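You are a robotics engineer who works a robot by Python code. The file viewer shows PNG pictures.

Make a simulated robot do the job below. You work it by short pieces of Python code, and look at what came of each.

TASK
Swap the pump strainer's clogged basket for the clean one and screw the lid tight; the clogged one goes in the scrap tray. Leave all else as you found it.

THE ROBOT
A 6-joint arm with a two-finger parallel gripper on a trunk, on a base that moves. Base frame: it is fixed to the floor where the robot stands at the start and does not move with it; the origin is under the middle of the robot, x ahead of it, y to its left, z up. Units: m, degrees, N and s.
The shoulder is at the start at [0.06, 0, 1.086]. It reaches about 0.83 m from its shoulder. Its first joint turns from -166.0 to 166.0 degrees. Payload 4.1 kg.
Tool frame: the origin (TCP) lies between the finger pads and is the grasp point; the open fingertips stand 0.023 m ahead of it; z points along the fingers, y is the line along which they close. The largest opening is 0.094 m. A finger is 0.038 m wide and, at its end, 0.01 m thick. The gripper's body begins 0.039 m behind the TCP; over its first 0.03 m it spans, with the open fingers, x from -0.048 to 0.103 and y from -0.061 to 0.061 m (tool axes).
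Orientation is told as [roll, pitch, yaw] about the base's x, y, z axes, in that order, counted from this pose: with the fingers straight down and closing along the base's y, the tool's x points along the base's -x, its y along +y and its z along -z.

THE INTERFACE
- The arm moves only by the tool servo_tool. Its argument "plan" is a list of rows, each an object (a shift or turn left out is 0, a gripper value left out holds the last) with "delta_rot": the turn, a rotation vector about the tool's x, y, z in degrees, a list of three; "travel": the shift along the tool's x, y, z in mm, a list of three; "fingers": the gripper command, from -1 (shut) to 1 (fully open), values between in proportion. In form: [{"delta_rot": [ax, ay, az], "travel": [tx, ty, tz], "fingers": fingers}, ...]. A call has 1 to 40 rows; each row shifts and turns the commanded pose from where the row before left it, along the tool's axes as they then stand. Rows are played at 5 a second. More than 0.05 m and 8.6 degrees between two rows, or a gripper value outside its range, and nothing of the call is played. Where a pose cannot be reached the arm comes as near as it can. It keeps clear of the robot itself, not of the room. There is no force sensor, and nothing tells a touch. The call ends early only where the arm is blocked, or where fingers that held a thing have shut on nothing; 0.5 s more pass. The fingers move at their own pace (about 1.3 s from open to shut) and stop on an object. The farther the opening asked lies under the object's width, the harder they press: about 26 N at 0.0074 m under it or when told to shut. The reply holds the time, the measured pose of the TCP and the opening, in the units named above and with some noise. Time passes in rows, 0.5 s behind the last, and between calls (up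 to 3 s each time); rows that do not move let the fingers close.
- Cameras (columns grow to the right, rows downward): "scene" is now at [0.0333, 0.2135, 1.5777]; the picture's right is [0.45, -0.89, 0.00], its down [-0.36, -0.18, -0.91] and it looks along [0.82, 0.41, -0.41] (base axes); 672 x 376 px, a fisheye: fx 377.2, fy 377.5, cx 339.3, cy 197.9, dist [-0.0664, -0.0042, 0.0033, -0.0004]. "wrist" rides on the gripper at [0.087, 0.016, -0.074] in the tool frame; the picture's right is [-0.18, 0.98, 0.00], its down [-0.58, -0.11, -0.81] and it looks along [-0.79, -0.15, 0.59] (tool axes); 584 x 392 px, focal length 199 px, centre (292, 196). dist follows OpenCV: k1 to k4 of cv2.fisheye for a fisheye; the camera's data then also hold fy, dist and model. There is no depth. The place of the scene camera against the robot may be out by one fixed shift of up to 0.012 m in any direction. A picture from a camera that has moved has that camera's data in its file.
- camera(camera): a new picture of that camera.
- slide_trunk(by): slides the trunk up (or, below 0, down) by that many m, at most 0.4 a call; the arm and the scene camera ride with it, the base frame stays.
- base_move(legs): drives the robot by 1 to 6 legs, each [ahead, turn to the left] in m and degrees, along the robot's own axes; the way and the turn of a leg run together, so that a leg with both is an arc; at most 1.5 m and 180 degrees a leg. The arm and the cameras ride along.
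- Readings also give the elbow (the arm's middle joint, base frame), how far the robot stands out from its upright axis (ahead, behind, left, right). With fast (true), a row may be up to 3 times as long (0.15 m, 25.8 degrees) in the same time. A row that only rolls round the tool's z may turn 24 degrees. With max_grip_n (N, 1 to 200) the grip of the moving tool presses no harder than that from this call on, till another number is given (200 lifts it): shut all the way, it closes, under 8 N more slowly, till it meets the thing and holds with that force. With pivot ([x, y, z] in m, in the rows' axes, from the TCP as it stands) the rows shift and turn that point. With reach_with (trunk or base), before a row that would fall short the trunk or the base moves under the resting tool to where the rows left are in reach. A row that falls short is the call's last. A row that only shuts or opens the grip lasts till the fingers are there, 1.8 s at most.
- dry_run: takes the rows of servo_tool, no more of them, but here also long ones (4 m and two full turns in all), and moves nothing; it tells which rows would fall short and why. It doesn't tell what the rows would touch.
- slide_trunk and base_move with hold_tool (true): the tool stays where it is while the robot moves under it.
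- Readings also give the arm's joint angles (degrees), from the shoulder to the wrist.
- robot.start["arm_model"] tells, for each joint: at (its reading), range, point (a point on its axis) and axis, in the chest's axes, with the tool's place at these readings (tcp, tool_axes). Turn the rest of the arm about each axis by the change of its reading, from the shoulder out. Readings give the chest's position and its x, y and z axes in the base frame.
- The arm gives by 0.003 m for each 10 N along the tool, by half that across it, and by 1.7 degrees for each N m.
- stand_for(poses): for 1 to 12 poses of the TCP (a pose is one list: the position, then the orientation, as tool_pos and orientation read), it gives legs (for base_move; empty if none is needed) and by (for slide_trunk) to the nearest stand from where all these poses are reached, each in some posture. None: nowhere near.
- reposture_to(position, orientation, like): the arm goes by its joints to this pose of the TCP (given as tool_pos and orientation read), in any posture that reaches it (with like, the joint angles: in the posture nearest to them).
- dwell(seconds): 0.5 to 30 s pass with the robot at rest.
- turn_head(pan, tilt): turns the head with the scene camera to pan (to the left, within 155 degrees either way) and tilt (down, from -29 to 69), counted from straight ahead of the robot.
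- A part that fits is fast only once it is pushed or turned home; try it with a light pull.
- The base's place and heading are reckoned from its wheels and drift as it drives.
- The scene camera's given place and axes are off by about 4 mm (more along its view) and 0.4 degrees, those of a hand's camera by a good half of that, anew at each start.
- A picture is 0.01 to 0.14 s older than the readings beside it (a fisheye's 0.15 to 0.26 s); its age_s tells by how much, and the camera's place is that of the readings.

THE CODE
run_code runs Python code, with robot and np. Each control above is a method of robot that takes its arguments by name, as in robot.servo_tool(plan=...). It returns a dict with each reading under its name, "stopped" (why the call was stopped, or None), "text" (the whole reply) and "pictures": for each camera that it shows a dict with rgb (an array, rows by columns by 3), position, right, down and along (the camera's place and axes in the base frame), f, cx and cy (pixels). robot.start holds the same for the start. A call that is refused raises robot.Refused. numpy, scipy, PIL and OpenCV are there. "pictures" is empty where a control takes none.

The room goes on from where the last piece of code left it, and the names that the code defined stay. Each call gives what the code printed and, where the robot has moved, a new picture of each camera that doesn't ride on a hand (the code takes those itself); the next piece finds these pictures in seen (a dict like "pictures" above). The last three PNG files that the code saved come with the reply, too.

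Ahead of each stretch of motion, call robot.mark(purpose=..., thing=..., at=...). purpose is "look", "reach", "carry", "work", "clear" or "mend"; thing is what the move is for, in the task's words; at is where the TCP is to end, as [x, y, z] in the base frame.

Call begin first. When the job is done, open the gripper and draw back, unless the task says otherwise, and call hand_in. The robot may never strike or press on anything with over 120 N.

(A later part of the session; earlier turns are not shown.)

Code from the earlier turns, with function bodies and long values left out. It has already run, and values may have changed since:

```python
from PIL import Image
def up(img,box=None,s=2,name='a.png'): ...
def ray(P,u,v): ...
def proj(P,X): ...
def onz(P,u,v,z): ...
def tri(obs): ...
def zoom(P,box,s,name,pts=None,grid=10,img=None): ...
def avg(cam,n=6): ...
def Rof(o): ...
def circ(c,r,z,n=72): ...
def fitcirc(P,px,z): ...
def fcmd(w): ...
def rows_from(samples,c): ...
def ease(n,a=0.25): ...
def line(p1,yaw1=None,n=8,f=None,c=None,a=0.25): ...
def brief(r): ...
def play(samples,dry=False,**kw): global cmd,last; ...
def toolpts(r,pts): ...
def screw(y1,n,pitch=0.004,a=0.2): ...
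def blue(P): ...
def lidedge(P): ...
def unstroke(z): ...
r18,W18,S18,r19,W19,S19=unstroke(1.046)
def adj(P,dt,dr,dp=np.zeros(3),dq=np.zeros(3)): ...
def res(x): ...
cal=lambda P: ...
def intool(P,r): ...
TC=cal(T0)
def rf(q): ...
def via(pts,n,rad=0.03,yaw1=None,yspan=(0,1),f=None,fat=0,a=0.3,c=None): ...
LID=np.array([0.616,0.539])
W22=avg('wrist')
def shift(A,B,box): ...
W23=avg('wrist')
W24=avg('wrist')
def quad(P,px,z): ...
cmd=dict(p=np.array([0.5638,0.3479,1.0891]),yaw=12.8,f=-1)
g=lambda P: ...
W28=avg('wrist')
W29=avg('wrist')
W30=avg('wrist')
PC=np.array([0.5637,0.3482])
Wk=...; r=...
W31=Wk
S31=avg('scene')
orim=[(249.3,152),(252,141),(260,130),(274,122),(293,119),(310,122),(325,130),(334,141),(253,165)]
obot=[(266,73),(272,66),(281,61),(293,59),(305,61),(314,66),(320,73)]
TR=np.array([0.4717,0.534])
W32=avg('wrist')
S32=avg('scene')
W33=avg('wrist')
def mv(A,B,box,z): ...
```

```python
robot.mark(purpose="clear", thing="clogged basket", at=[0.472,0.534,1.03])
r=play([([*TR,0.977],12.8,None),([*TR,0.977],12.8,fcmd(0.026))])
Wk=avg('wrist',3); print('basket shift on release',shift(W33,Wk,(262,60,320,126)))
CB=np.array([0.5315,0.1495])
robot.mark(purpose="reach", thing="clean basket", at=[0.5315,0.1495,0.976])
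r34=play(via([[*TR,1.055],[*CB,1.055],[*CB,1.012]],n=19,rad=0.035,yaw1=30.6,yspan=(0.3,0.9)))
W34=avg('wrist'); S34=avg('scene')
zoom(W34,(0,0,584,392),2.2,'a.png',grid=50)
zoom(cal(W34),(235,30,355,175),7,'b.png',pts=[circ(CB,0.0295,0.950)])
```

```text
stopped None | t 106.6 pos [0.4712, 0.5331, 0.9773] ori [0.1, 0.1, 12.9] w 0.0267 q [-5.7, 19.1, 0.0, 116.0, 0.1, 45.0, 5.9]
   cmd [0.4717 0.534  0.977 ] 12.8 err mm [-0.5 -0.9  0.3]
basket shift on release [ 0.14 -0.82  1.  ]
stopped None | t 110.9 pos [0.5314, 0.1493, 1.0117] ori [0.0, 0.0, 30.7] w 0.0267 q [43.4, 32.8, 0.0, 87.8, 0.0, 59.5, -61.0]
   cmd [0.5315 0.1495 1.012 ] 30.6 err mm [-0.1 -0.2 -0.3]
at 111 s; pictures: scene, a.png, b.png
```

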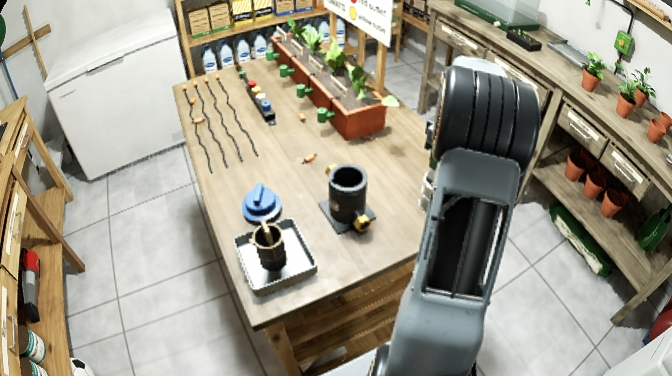

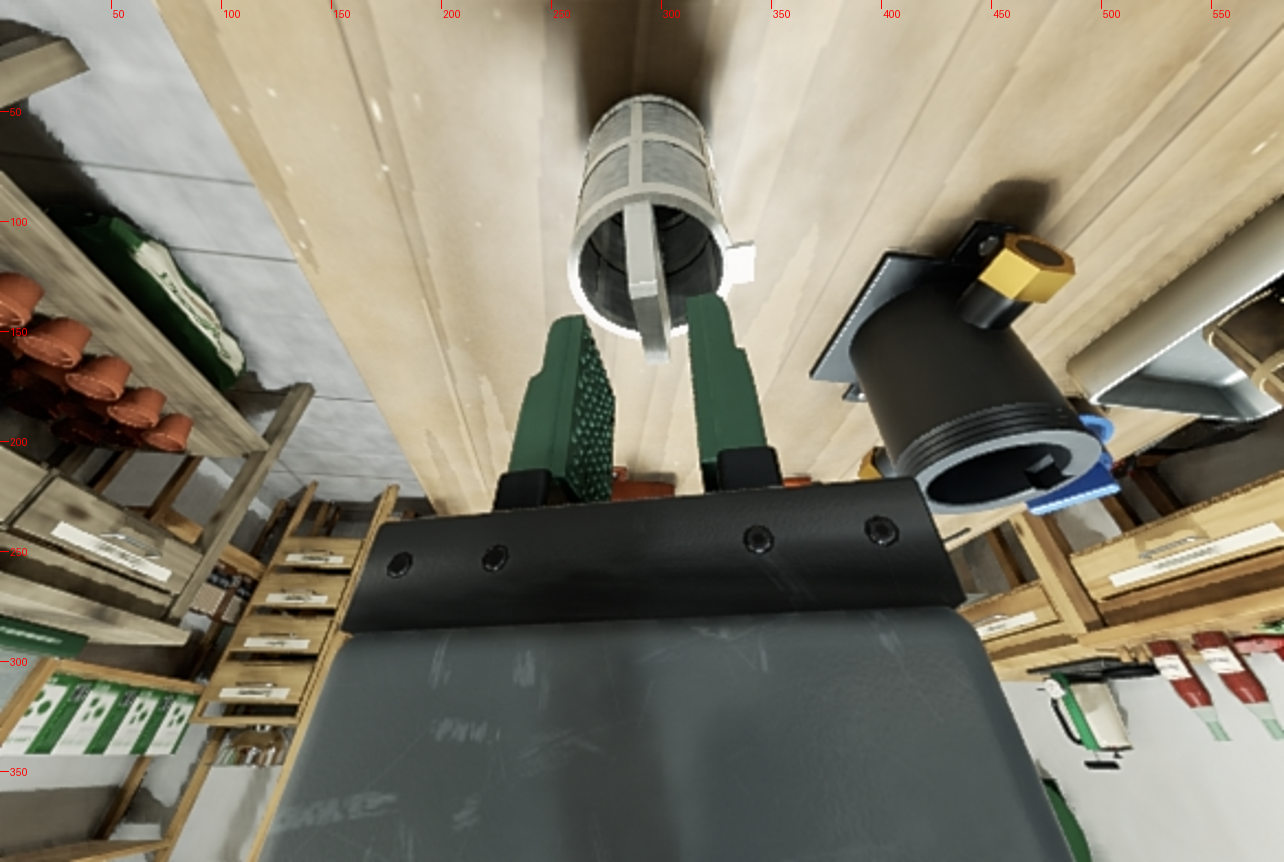

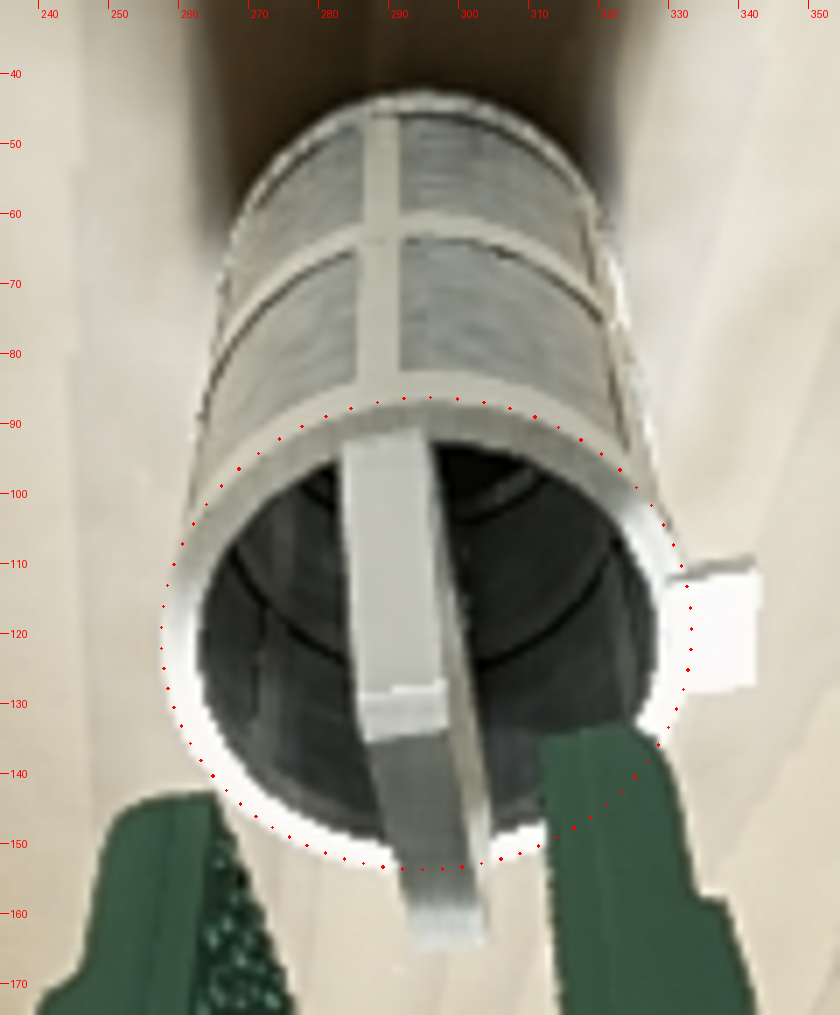

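```python
px=[(257.7,120),(260,107),(269,95.5),(282,88.5),(296,86.5),(311,89.5),(323,97),(331,108),(331,131),(260.5,134),(277,150),(288,153.3),(308,152)]
for z in (0.060,0.062,0.064): print(z,fitcirc(TC,px,z))
q=fitcirc(TC,px,0.062)[0]
print(quad(TC,[(285.5,128.7),(298,126.7),(303.5,164),(293.2,165.5)],0.034))
d=Rof([0,0,30.6])@np.array([q[0],q[1],0]); print(d)
assert np.linalg.norm(d)<0.003
r35=play(line([CB[0]+d[0],CB[1]+d[1],0.9762],n=6,a=0.35))
W35=avg('wrist')
zoom(W35,(205,30,385,225),5,'a.png')
```

```text
0.06 (array([0.0006, 0.0017, 0.0292]), 0.00017)
0.062 (array([-0.0008,  0.0015,  0.0297]), 0.00017)
0.064 (array([-0.0021,  0.0013,  0.0301]), 0.00017)
(array([-0.    ,  0.0015,  0.034 ]), np.float64(0.0332), np.float64(0.0081), np.float64(-178.2))
[-7.49685020e-05  1.69834617e-03  0.00000000e+00]
stopped None | t 112.3 pos [0.5309, 0.15, 0.976] ori [0.0, 0.0, 30.7] w 0.0267 q [43.2, 35.5, 0.0, 89.9, 0.0, 54.7, -60.9]
   cmd [0.5314 0.1512 0.9762] 30.6 err mm [-0.5 -1.2 -0.2]
at 112 s; pictures: scene, a.png
```

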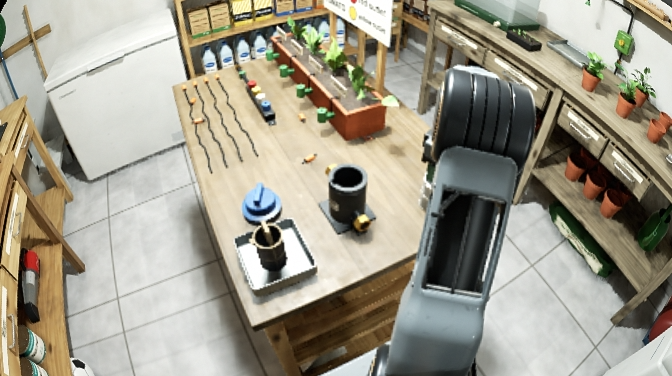

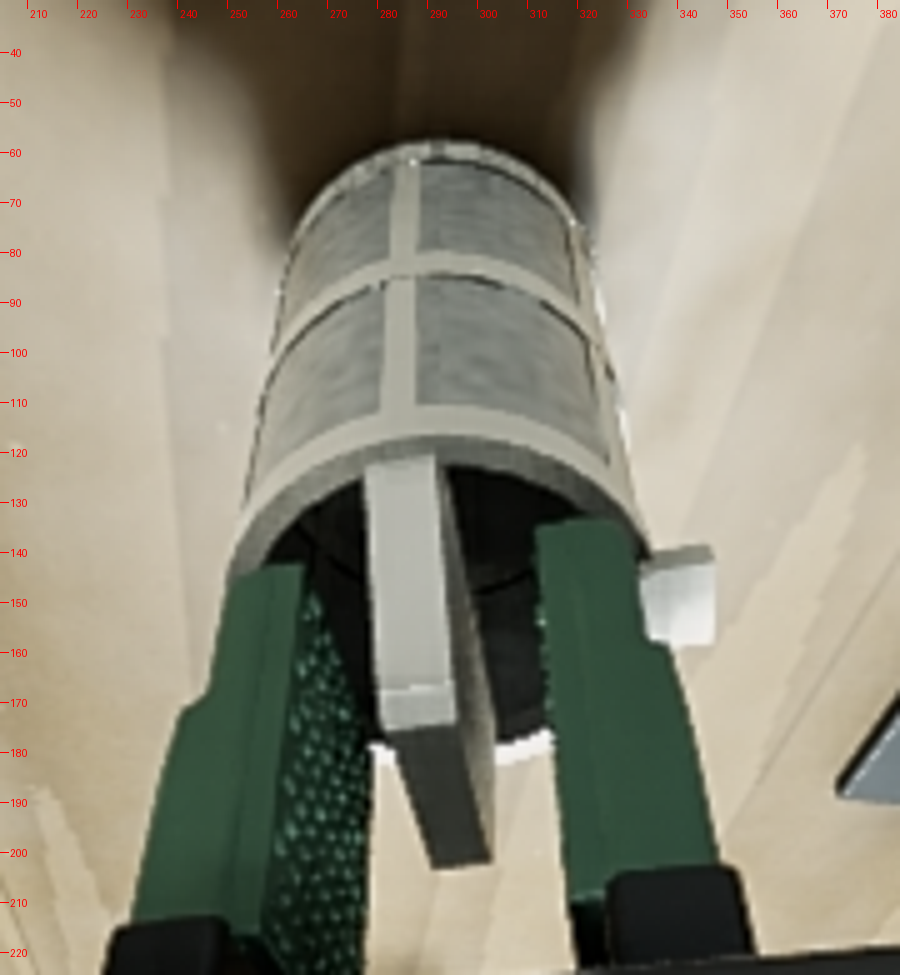

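```python
r36=play([(cmd['p'],cmd['yaw'],-1)])
W36=avg('wrist')
assert 0.005<r36['gripper_width']<0.011
robot.mark(purpose="carry", thing="clean basket (into the pump)", at=[0.5637,0.3482,0.995])
x,y,_=cmd['p']
r37=play(via([[x,y,1.04],[x+0.008,y+0.05,1.122],[*PC,1.115]],n=18,rad=0.05,yaw1=12.8,yspan=(0.25,0.95),a=0.35))
W37=avg('wrist'); S37=avg('scene')
Image.fromarray(np.hstack([g(W31)[0:200,225:365],g(W37)[0:200,225:365]]).astype(np.uint8)).resize((1400,1000),Image.BICUBIC).save('a.png')
Image.fromarray(np.hstack([P['rgb'][110:215,315:380] for P in (S31,S37)])).resize((1040,840),Image.BICUBIC).save('b.png')
zoom(W37,(240,10,360,175),7,'c.png')
print('in hand',shift(W36,W37,(272,66,314,126)),'plate',shift(W31,W37,(236,2,262,30)),'planter',shift(W31,W37,(222,158,244,176)))
```

```text
stopped None | t 113.3 pos [0.5307, 0.1499, 0.976] ori [0.0, 0.0, 30.7] w 0.0074 q [43.2, 35.4, 0.0, 89.9, 0.0, 54.7, -60.9]
   cmd [0.5314 0.1512 0.9762] 30.6 err mm [-0.7 -1.3 -0.2]
stopped None | t 117.3 pos [0.5634, 0.3468, 1.1164] ori [0.3, -0.2, 12.8] w 0.0074 q [20.2, 20.4, 0.0, 88.2, 0.4, 71.4, -20.1]
   cmd [0.5637 0.3482 1.115 ] 12.8 err mm [-0.3 -1.4  1.4]
in hand [0.13 0.06 0.89] plate [-0.96 -0.55  0.98] planter [-0.86 -0.24  0.97]
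at 117 s; pictures: scene, a.png, b.png, c.png
```

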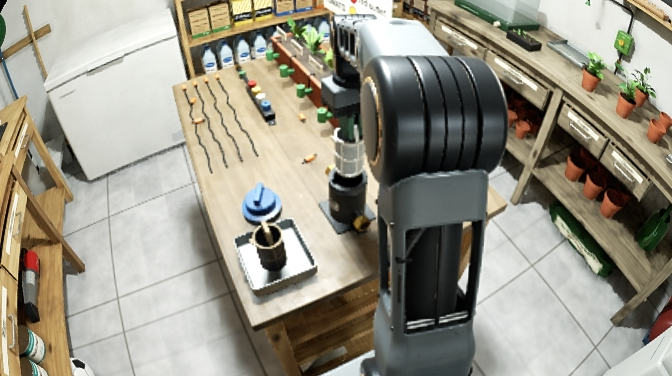

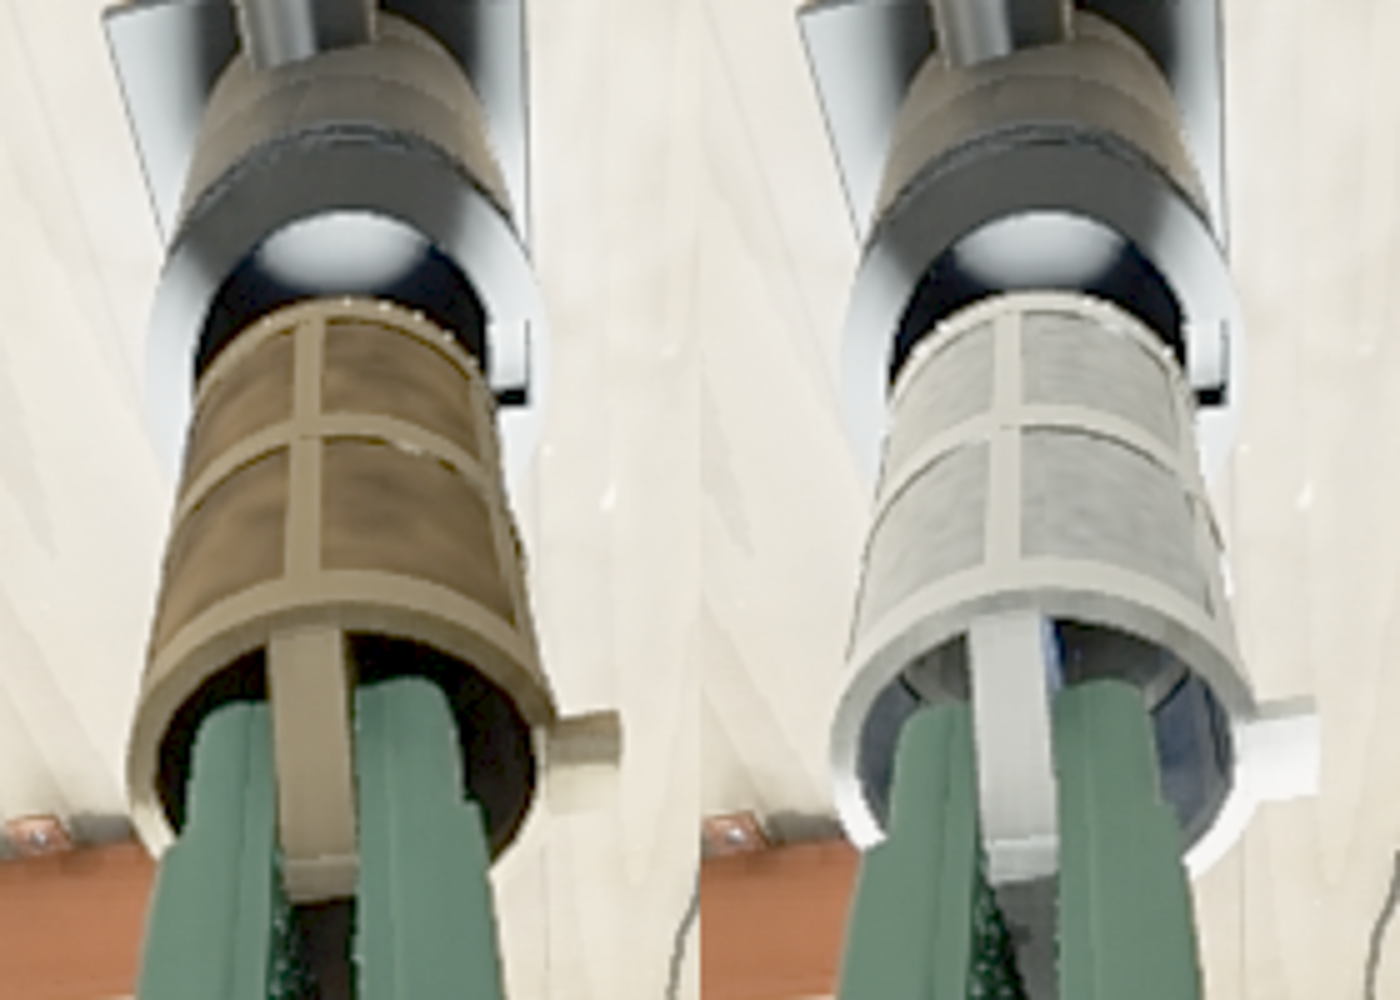

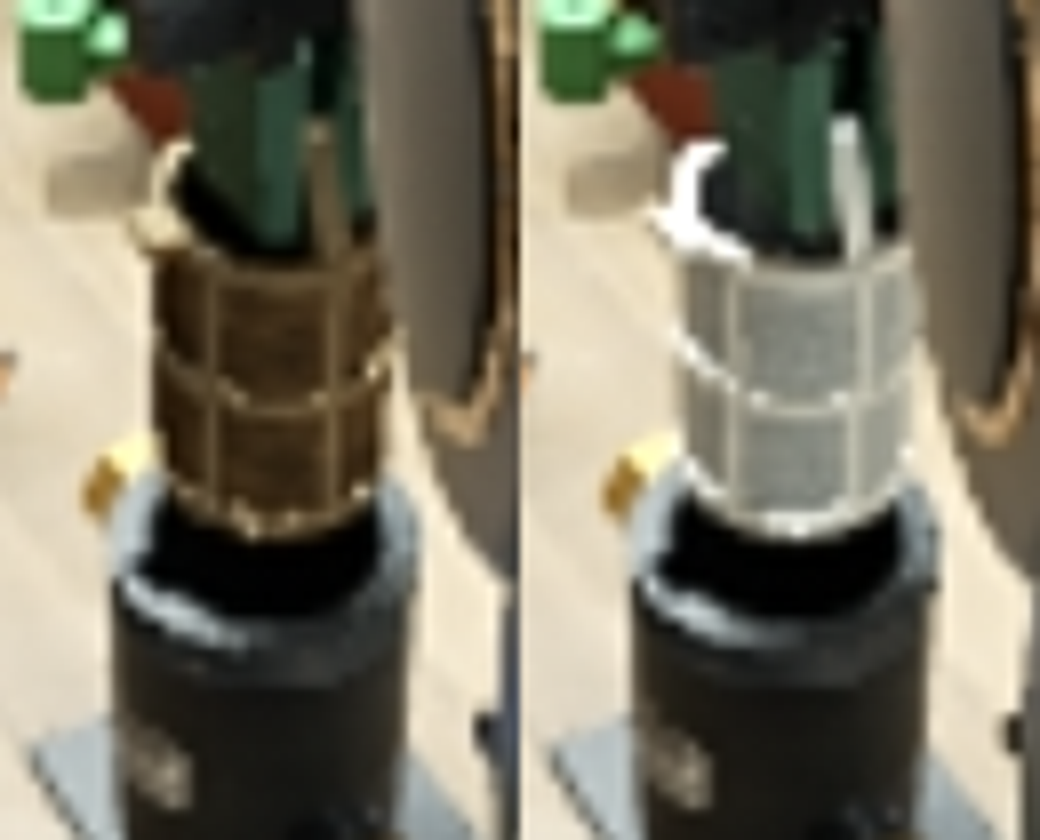

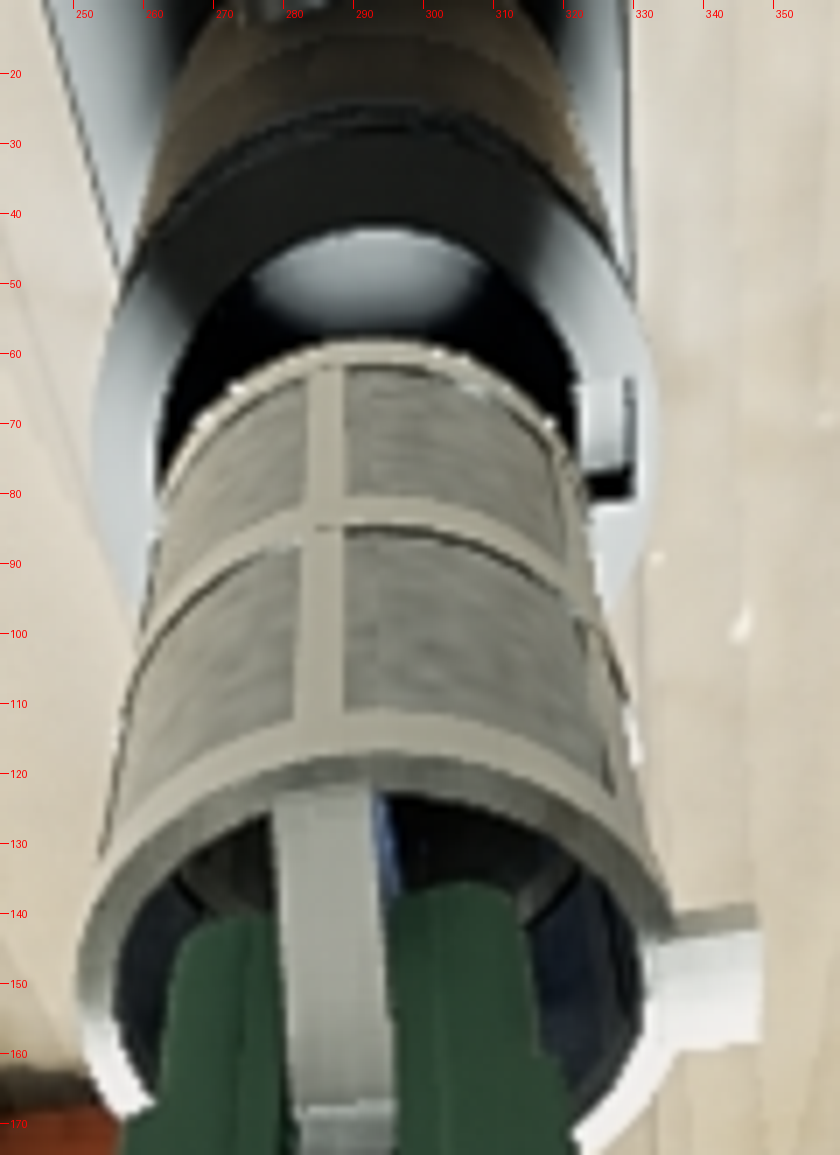

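```python
bore=[(261.7,73),(263.5,62),(269,52.5),(279,45),(293,42),(306,44.5),(316,52),(321.5,62)]
hou=[(252.5,72),(255,57),(264,41),(277,31.5),(293,28.5),(310,32),(322,41),(330,54),(333.7,70),(331.5,87),(255.5,89)]
nb=[(263.5,77),(268,69),(275,63),(284,59),(293,57.8),(304,59.7),(313,64.5),(320,71.5)]
nr=[(250.3,150),(253,138),(262,127),(277,119.3),(293,116.7),(310,119.7),(324,127.5),(333,139),(253,162),(331,167),(325,174)]
print('bore',fitcirc(TC,bore,0.1424),'outer',fitcirc(TC,hou,0.1424))
for z in (0.106,0.110,0.114): print('bot',z,fitcirc(TC,nb,z))
for z in (0.026,0.027): print('rim',z,fitcirc(TC,nr,z))
print('notch',[onz(TC,u,v,0.1424).round(4) for u,v in [(330,63.5),(330.2,80.5)]],'tab',[onz(TC,u,v,0.026).round(4) for u,v in [(348.7,141.5),(348,158.3)]])
```

```text
bore (array([-0.0009, -0.0003,  0.0321]), 0.00026) outer (array([-0.0008,  0.0001,  0.0414]), 0.00015)
bot 0.106 (array([0.001 , 0.0002, 0.0299]), 0.00013)
bot 0.11 (array([-0.001 , -0.0001,  0.0305]), 0.00013)
bot 0.114 (array([-0.003 , -0.0005,  0.0312]), 0.00014)
rim 0.026 (array([-0.0002, -0.    ,  0.0292]), 0.00036)
rim 0.027 (array([-0.0011, -0.0002,  0.0295]), 0.00036)
notch [array([0.0067, 0.038 , 0.1424]), array([-0.0091,  0.0377,  0.1424])] tab [array([0.0055, 0.0366, 0.026 ]), array([-0.009 ,  0.0367,  0.026 ])]
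at 117 s; pictures: none, as the robot has not moved
```

```python
for k,(z,n) in enumerate(((1.072,10),(1.014,10))):
    r=play(line([*PC,z],n=n,a=0.25))
    Wk=avg('wrist'); zoom(Wk,(215,30,375,205),6,'ab'[k]+'.png',img=g(Wk))
    sh=shift(W37,Wk,(272,118,300,134)); print('fin',sh)
    if r['stopped'] or abs(r['tool_pos'][2]-z)>0.003 or abs(sh[1])>1.5: break
r38=r; W38=Wk
```

```text
stopped None | t 119.8 pos [0.5633, 0.346, 1.0741] ori [0.0, 0.0, 12.9] w 0.0074 q [20.1, 22.6, 0.0, 92.3, 0.0, 65.1, -19.9]
   cmd [0.5637 0.3482 1.072 ] 12.8 err mm [-0.4 -2.2  2.1]
fin [0.03 0.06 0.99]
stopped None | t 122.1 pos [0.5638, 0.347, 1.0145] ori [0.0, 0.3, 12.9] w 0.0074 q [20.0, 27.1, 0.0, 96.4, -0.1, 56.9, -19.8]
   cmd [0.5637 0.3482 1.014 ] 12.8 err mm [ 0.1 -1.2  0.5]
fin [0.06 0.12 0.97]
at 122 s; pictures: scene, a.png, b.png
```

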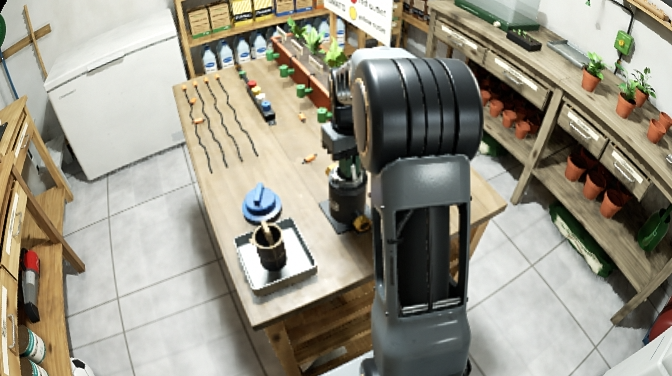

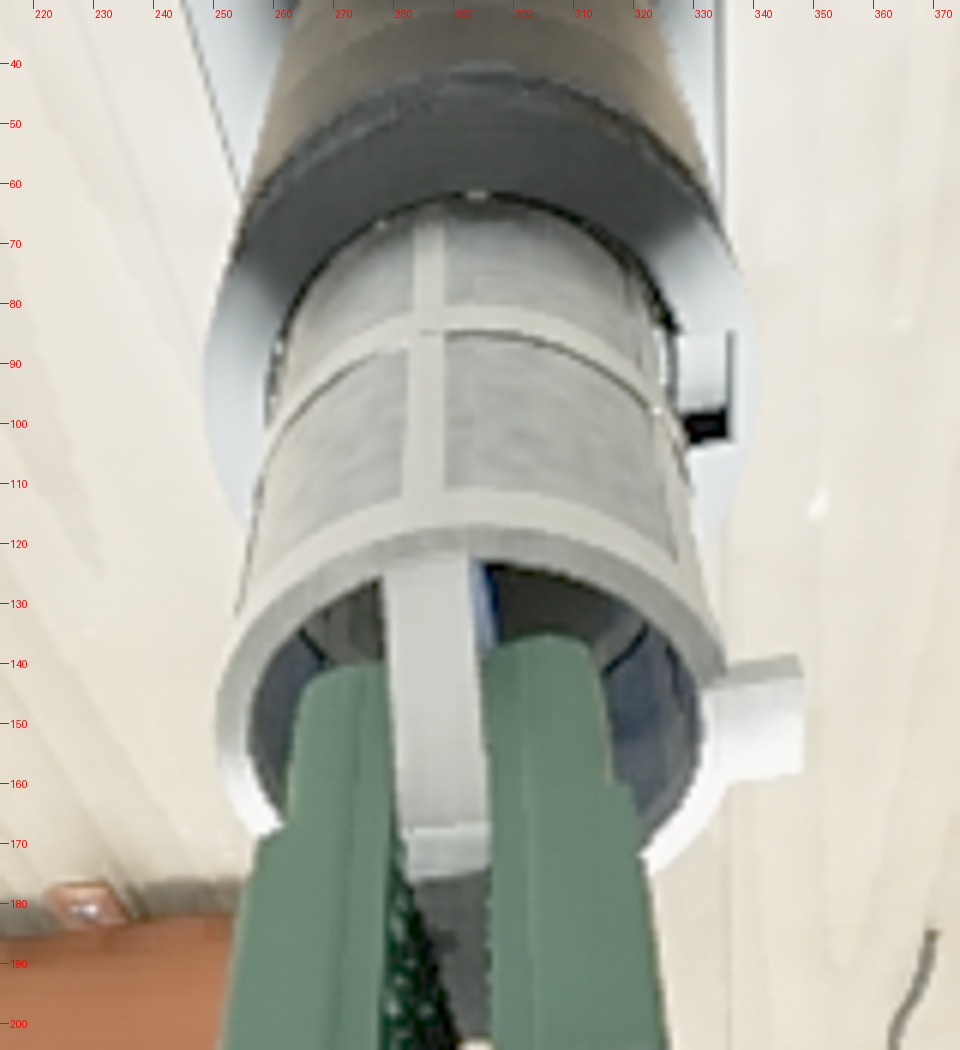

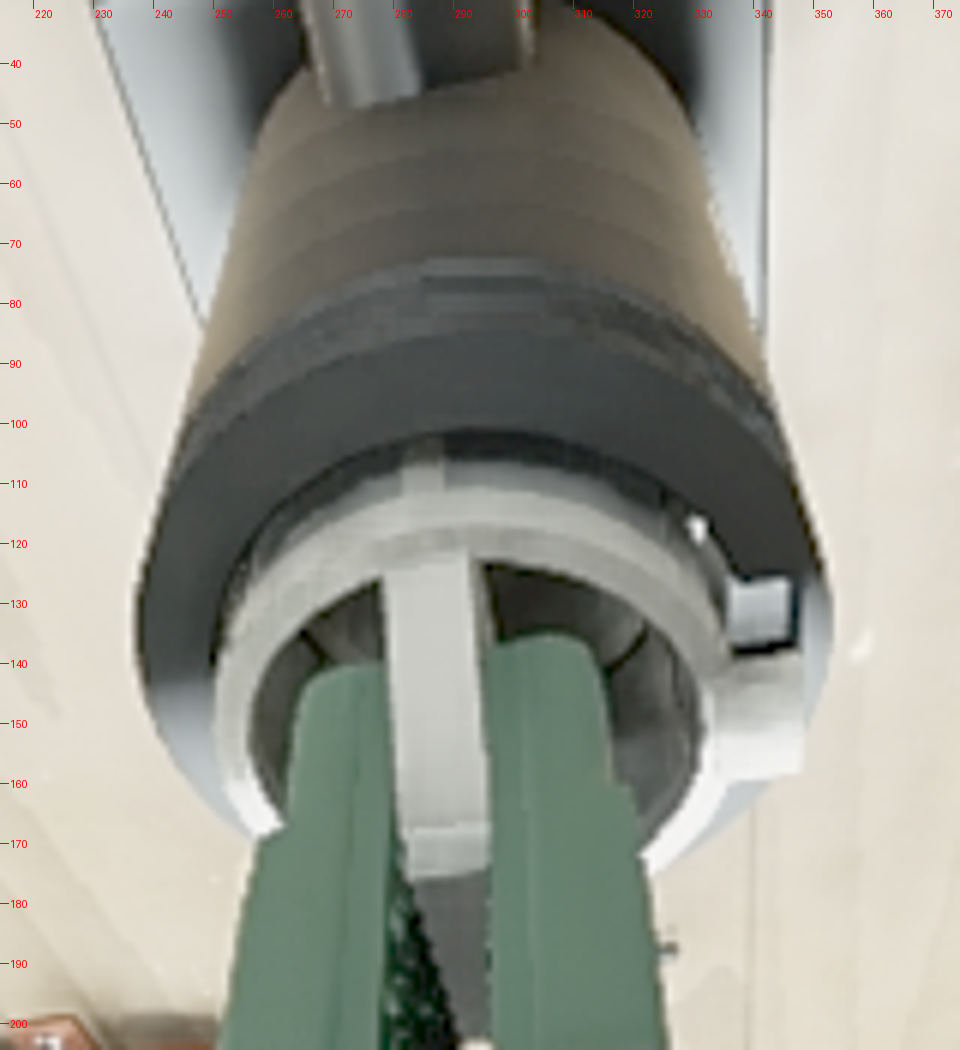

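```python
print('notch near corner',onz(TC,347.5,125.3,0.0405).round(4))
robot.mark(purpose="work", thing="clean basket (press into its seat)", at=[0.5637,0.3482,0.994])
r39=play(line([0.5637,0.3487,0.988],n=9,a=0.25))
W39=avg('wrist')
Image.fromarray(np.hstack([g(W29)[85:215,220:365],g(W39)[85:215,220:365]]).astype(np.uint8)).resize((1450,650),Image.BICUBIC).save('a.png')
print('fin',shift(W38,W39,(276,160,300,180)),'housing vs old seat',shift(W29,W39,(225,60,260,130)),shift(W29,W39,(255,40,310,70)))
```

```text
notch near corner [0.0071 0.0381 0.0405]
stopped None | t 124.1 pos [0.5619, 0.3469, 0.9964] ori [-0.1, 0.0, 12.9] w 0.0074 q [19.9, 28.6, 0.0, 97.7, -0.2, 53.8, -19.6]
   cmd [0.5637 0.3487 0.988 ] 12.8 err mm [-1.8 -1.8  8.4]
fin [-0.01  0.07  0.99] housing vs old seat [ 2.49 -1.34  0.99] [ 2.69 -1.26  0.96]
at 124 s; pictures: scene, a.png
```

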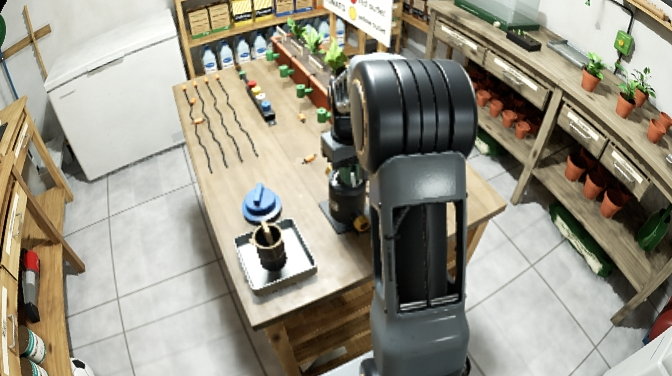

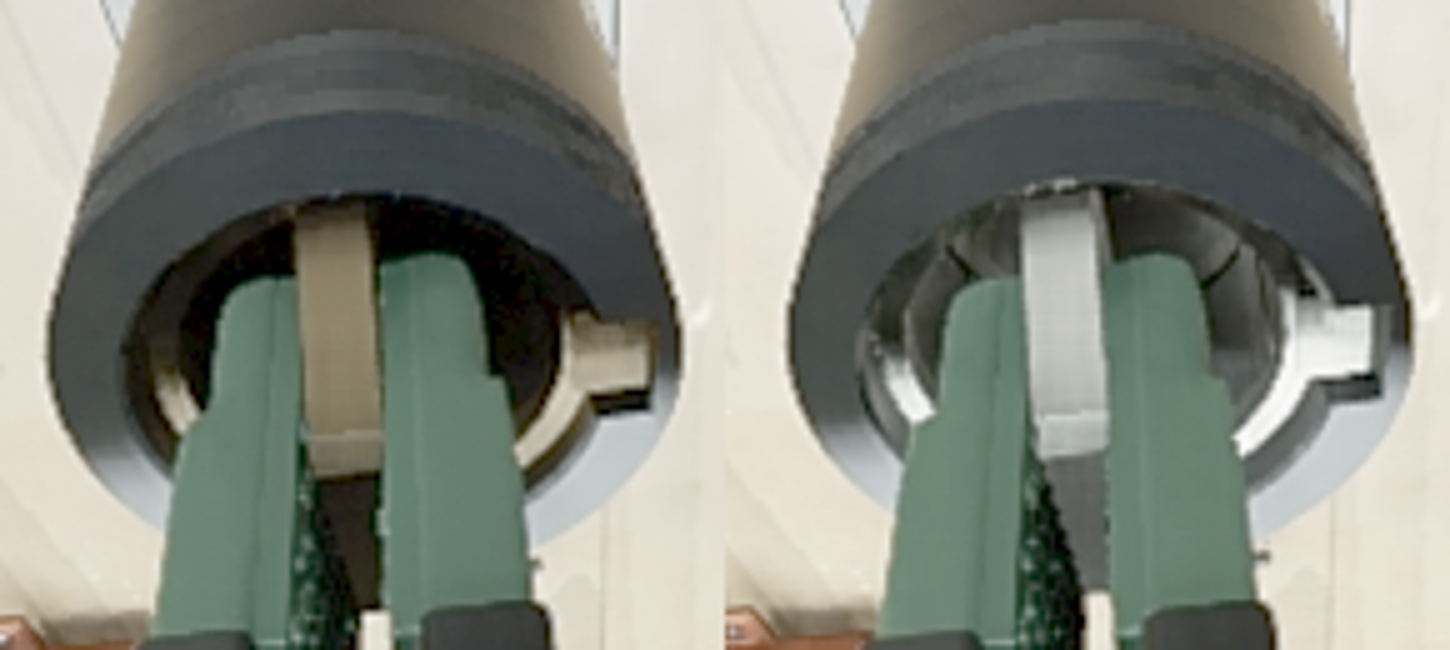

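```python
robot.mark(purpose="work", thing="clean basket (light pull to check its seat)", at=[0.5637,0.3482,0.998])
r40=play([([0.5637,0.3487,z],12.8,None) for z in (0.992,0.995,0.997,0.998)])
W40=avg('wrist')
Image.fromarray(np.hstack([g(W39)[85:215,220:365],g(W40)[85:215,220:365]]).astype(np.uint8)).resize((1450,650),Image.BICUBIC).save('a.png')
print('fin',shift(W39,W40,(276,160,300,180)),'housing',shift(W39,W40,(250,85,335,116)),shift(W39,W40,(255,40,310,70)),'planter',shift(W39,W40,(212,203,232,220)))
```

```text
stopped None | t 125.3 pos [0.5638, 0.3475, 0.9999] ori [-0.1, 0.1, 12.9] w 0.0074 q [19.9, 28.1, 0.0, 97.6, -0.1, 54.4, -19.7]
   cmd [0.5637 0.3487 0.998 ] 12.8 err mm [ 0.1 -1.2  1.9]
fin [ 0.02 -0.03  1.  ] housing [-0.67 -3.22  0.97] [-0.18 -1.73  0.98] planter [-0.07 -1.09  0.96]
at 125 s; pictures: scene, a.png
```

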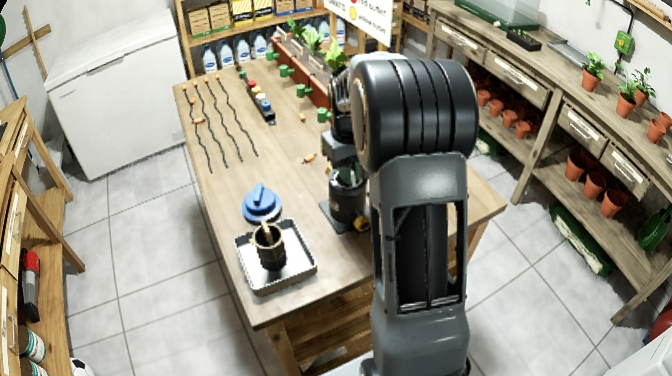

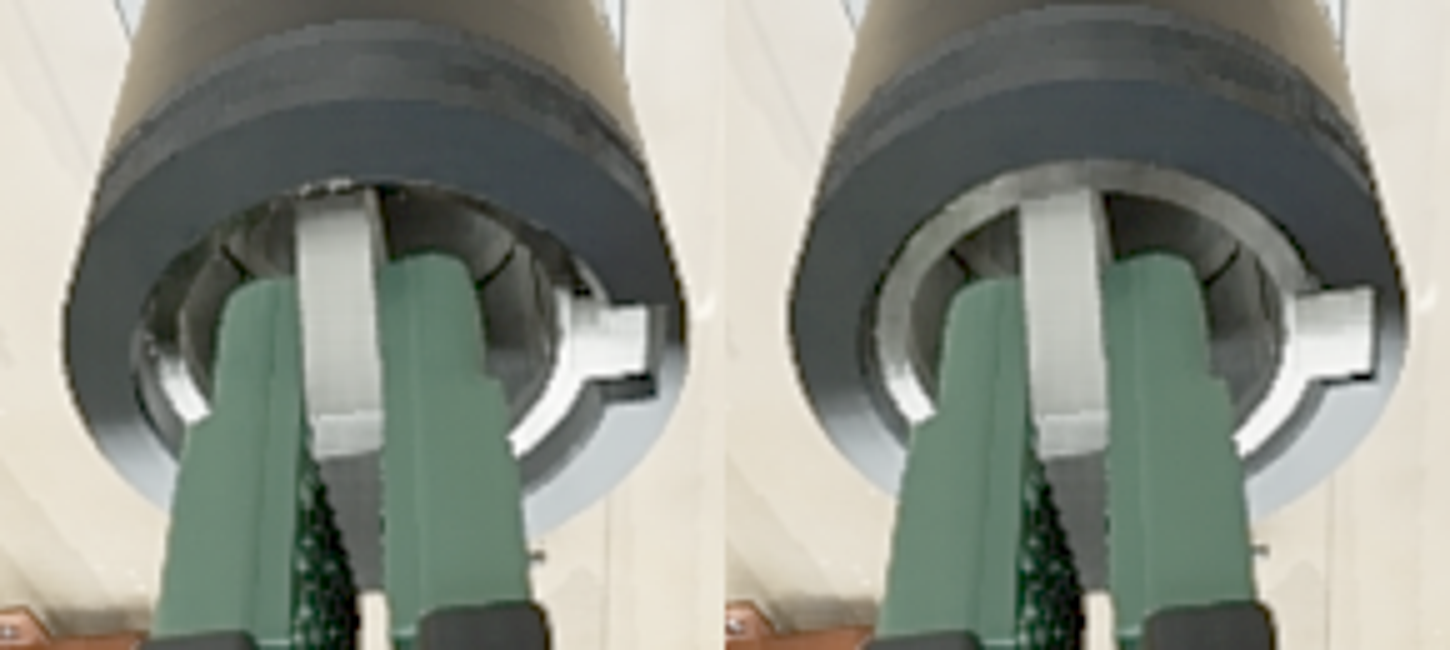

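```python
robot.mark(purpose="work", thing="clean basket (press into its seat)", at=[0.5637,0.3482,0.996])
r41=play([([0.5637,0.3487,z],12.8,None) for z in (0.995,0.992,0.989,0.987)])
W41=avg('wrist'); print('vs first press',shift(W39,W41,(250,85,335,116)),shift(W39,W41,(276,160,300,180)))
robot.mark(purpose="clear", thing="clean basket", at=[0.5637,0.3482,1.05])
r42=play([([0.5637,0.3487,0.9935],12.8,None),([0.5637,0.3487,0.9935],12.8,fcmd(0.024))])
W42=avg('wrist')
Image.fromarray(np.hstack([g(W28)[85:215,220:365],g(W42)[85:215,220:365]]).astype(np.uint8)).resize((1450,650),Image.BICUBIC).save('a.png')
```

```text
stopped None | t 126.3 pos [0.5623, 0.3482, 0.9952] ori [-0.1, 0.0, 12.9] w 0.0074 q [19.9, 28.6, 0.0, 97.6, -0.1, 53.8, -19.7]
   cmd [0.5637 0.3487 0.987 ] 12.8 err mm [-1.4 -0.5  8.2]
vs first press [-0.5  -0.62  0.98] [ 0.01 -0.    1.  ]
stopped None | t 127.2 pos [0.5628, 0.3476, 0.994] ori [-0.1, 0.0, 12.9] w 0.0243 q [19.9, 28.6, 0.0, 97.9, -0.1, 53.5, -19.6]
   cmd [0.5637 0.3487 0.9935] 12.8 err mm [-0.9 -1.1  0.5]
at 127 s; pictures: scene, a.png
```

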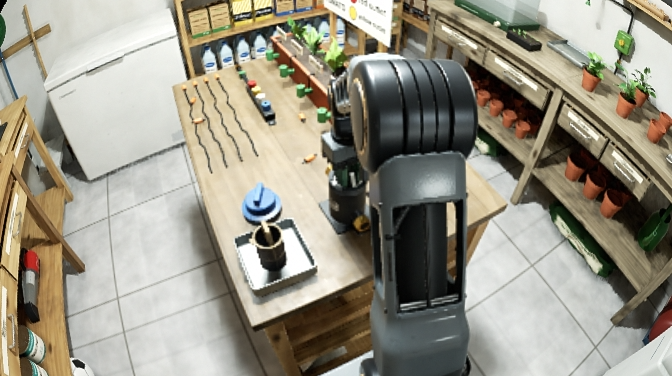

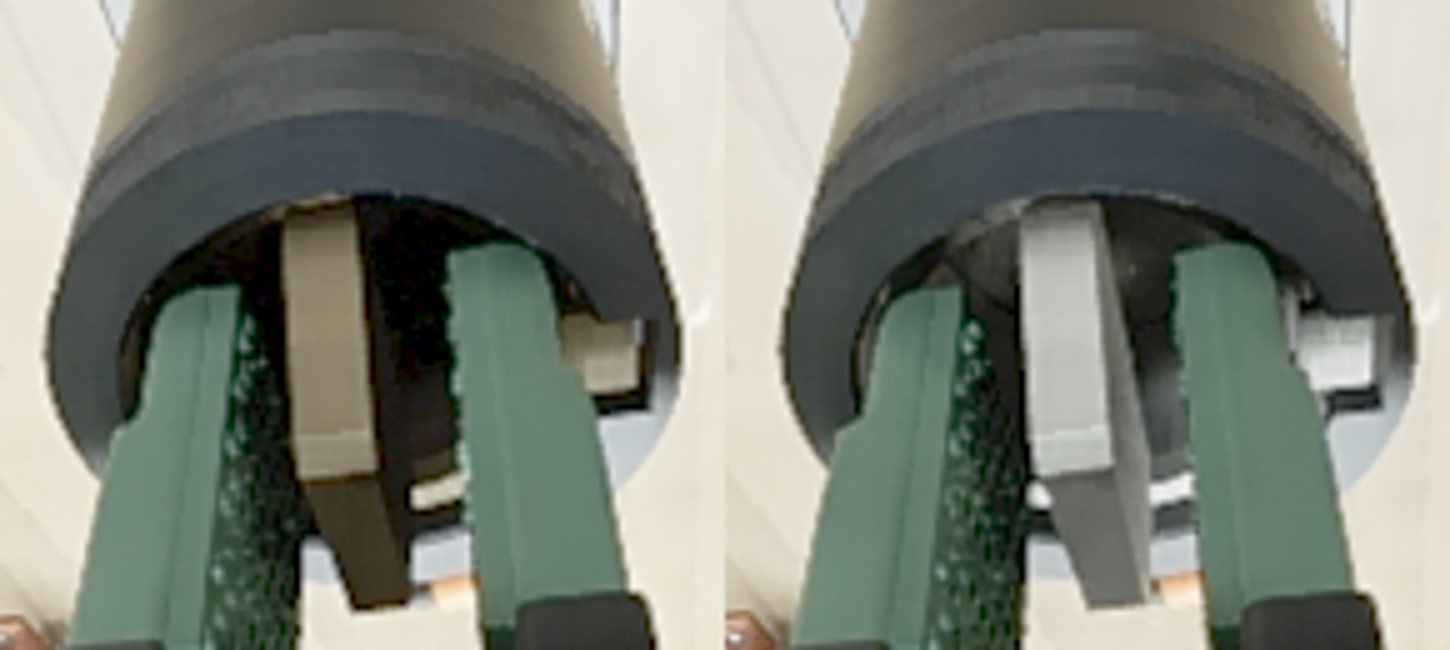

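```python
robot.mark(purpose="reach", thing="pump strainer lid", at=[0.616,0.539,0.937])
sm=via([[0.5637,0.3487,1.062],[0.60,0.475,1.07]],n=26,rad=0.035,yaw1=163,yspan=(0.14,1.0),f=fcmd(0.04),fat=7,a=0.12)
# rise first, turn only once the fingers are above the handle
up_=[([0.5637,0.3487,z],12.8,None) for z in (1.000,1.014,1.030)]
c1=dict(p=np.array(up_[-1][0]),yaw=12.8,f=0)
sm=up_+via([[0.5637,0.3487,1.062],[0.60,0.475,1.07]],n=23,rad=0.035,yaw1=163,f=fcmd(0.04),fat=1,a=0.1,c=c1)
r43=play(sm)
W43=avg('wrist')
Image.fromarray(np.vstack([W24['rgb'][0:125,190:540],W43['rgb'][0:125,190:540]])).resize((1400,1000),Image.BICUBIC).save('a.png')
print('lid',shift(W24,W43,(200,28,280,118)))
```

```text
stopped None | t 132.8 pos [0.6002, 0.4752, 1.0726] ori [0.1, 0.0, 163.1] w 0.0402 q [5.2, 29.5, 0.0, 82.3, -0.1, 68.2, -155.2]
   cmd [0.6   0.475 1.07 ] 163.0 err mm [0.2 0.2 2.6]
lid [-0.95 -2.76  0.98]
at 133 s; pictures: scene, a.png
```

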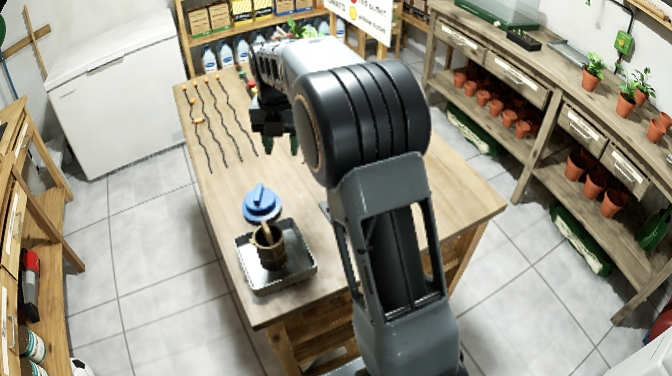

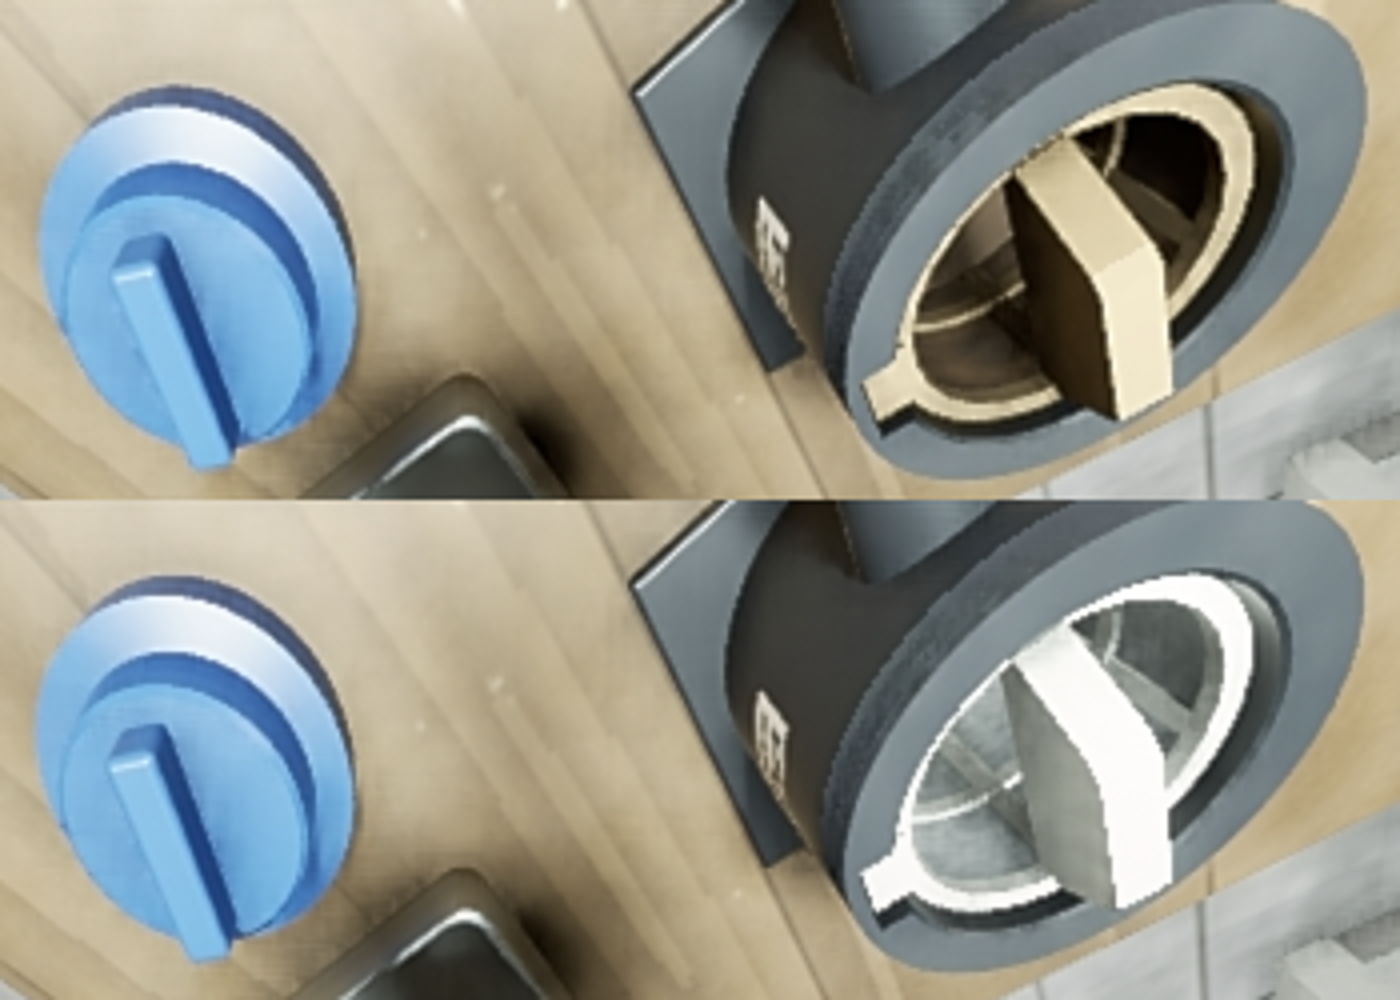

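```python
r44=play(via([[*LID,1.02],[*LID,0.9352]],n=11,rad=0.04,a=0.35))
W44=avg('wrist')
print('lid vs release',shift(W23,W44,(235,40,350,115)),shift(W23,W44,(270,112,305,150)))
Image.fromarray(np.hstack([P['rgb'][30:215,215:375] for P in (W23,W44)])).resize((1440,832),Image.BICUBIC).save('a.png')
```

```text
stopped None | t 135.3 pos [0.6158, 0.5378, 0.9348] ori [0.0, 0.0, 163.0] w 0.0402 q [-1.3, 44.9, 0.0, 81.1, -0.1, 54.0, -148.5]
   cmd [0.616  0.539  0.9352] 163.0 err mm [-0.2 -1.2 -0.4]
lid vs release [-1.8  -2.34  0.98] [-1.93 -1.39  0.98]
at 135 s; pictures: scene, a.png
```

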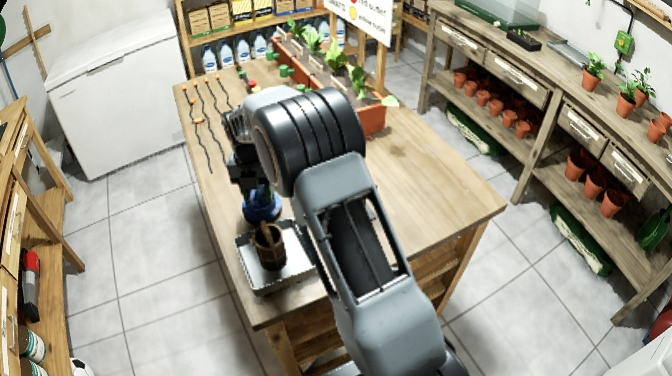

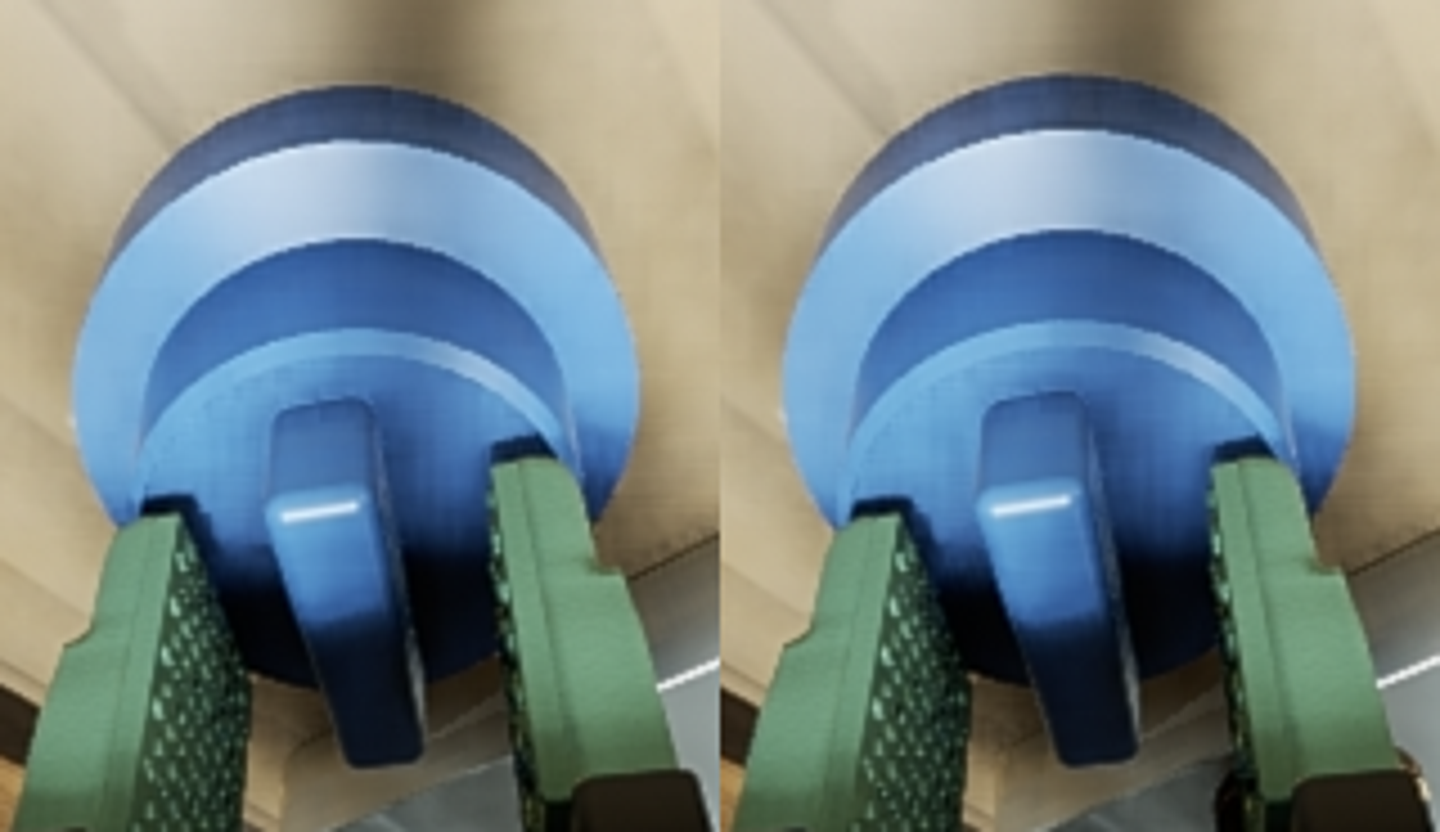

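```python
pg=np.array([0.618,0.5396,0.936])
r45=play([(pg,163,None),(pg,163,-1)])
W45=avg('wrist')
print('lid vs W19',shift(W23,W45,(235,40,350,115)),shift(W22,W45,(276,112,297,150)))
assert 0.011<r45['gripper_width']<0.015
robot.mark(purpose="carry", thing="pump strainer lid (onto the pump)", at=[0.5635,0.348,1.049])
r46=play(via([[pg[0],pg[1],1.11],[0.563,0.3485,1.125],[0.563,0.3485,1.058]],n=21,rad=0.03,a=0.33))
W46=avg('wrist'); S46=avg('scene')
print('lid in hand vs W19',shift(W19,W46,(250,55,335,115)),shift(W19,W46,(276,112,297,150)))
print('nut',shift(W19,W46,(210,12,252,50)),'plate',shift(W19,W46,(335,50,358,72)),'tray',shift(W19,W46,(195,112,228,140)))
Image.fromarray(np.hstack([P['rgb'][0:185,205:375] for P in (W19,W46)])).resize((1530,832),Image.BICUBIC).save('a.png')
Image.fromarray(np.hstack([P['rgb'][135:225,315:380] for P in (S19,S46)])).resize((1170,810),Image.BICUBIC).save('b.png')
```

```text
stopped None | t 136.4 pos [0.6186, 0.5383, 0.9387] ori [0.1, 0.0, 163.0] w 0.0132 q [-1.3, 45.1, 0.0, 80.4, -0.1, 54.5, -148.5]
   cmd [0.618  0.5396 0.936 ] 163 err mm [ 0.6 -1.3  2.7]
lid vs W19 [-0.08 -0.    1.  ] [0.04 0.02 1.  ]
stopped None | t 141.1 pos [0.5624, 0.3483, 1.0584] ori [0.1, 0.0, 163.0] w 0.0133 q [19.9, 23.4, 0.0, 93.7, -0.1, 62.8, -169.8]
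   cmd [0.563  0.3485 1.058 ] 163.0 err mm [-0.6 -0.2  0.4]
lid in hand vs W19 [ 0.05 -0.    0.99] [ 0.02 -0.06  1.  ]
nut [ 0.07 -3.87  0.99] plate [-1.12 -1.69  0.98] tray [ 0.03 -2.8   0.95]
at 141 s; pictures: scene, a.png, b.png
```

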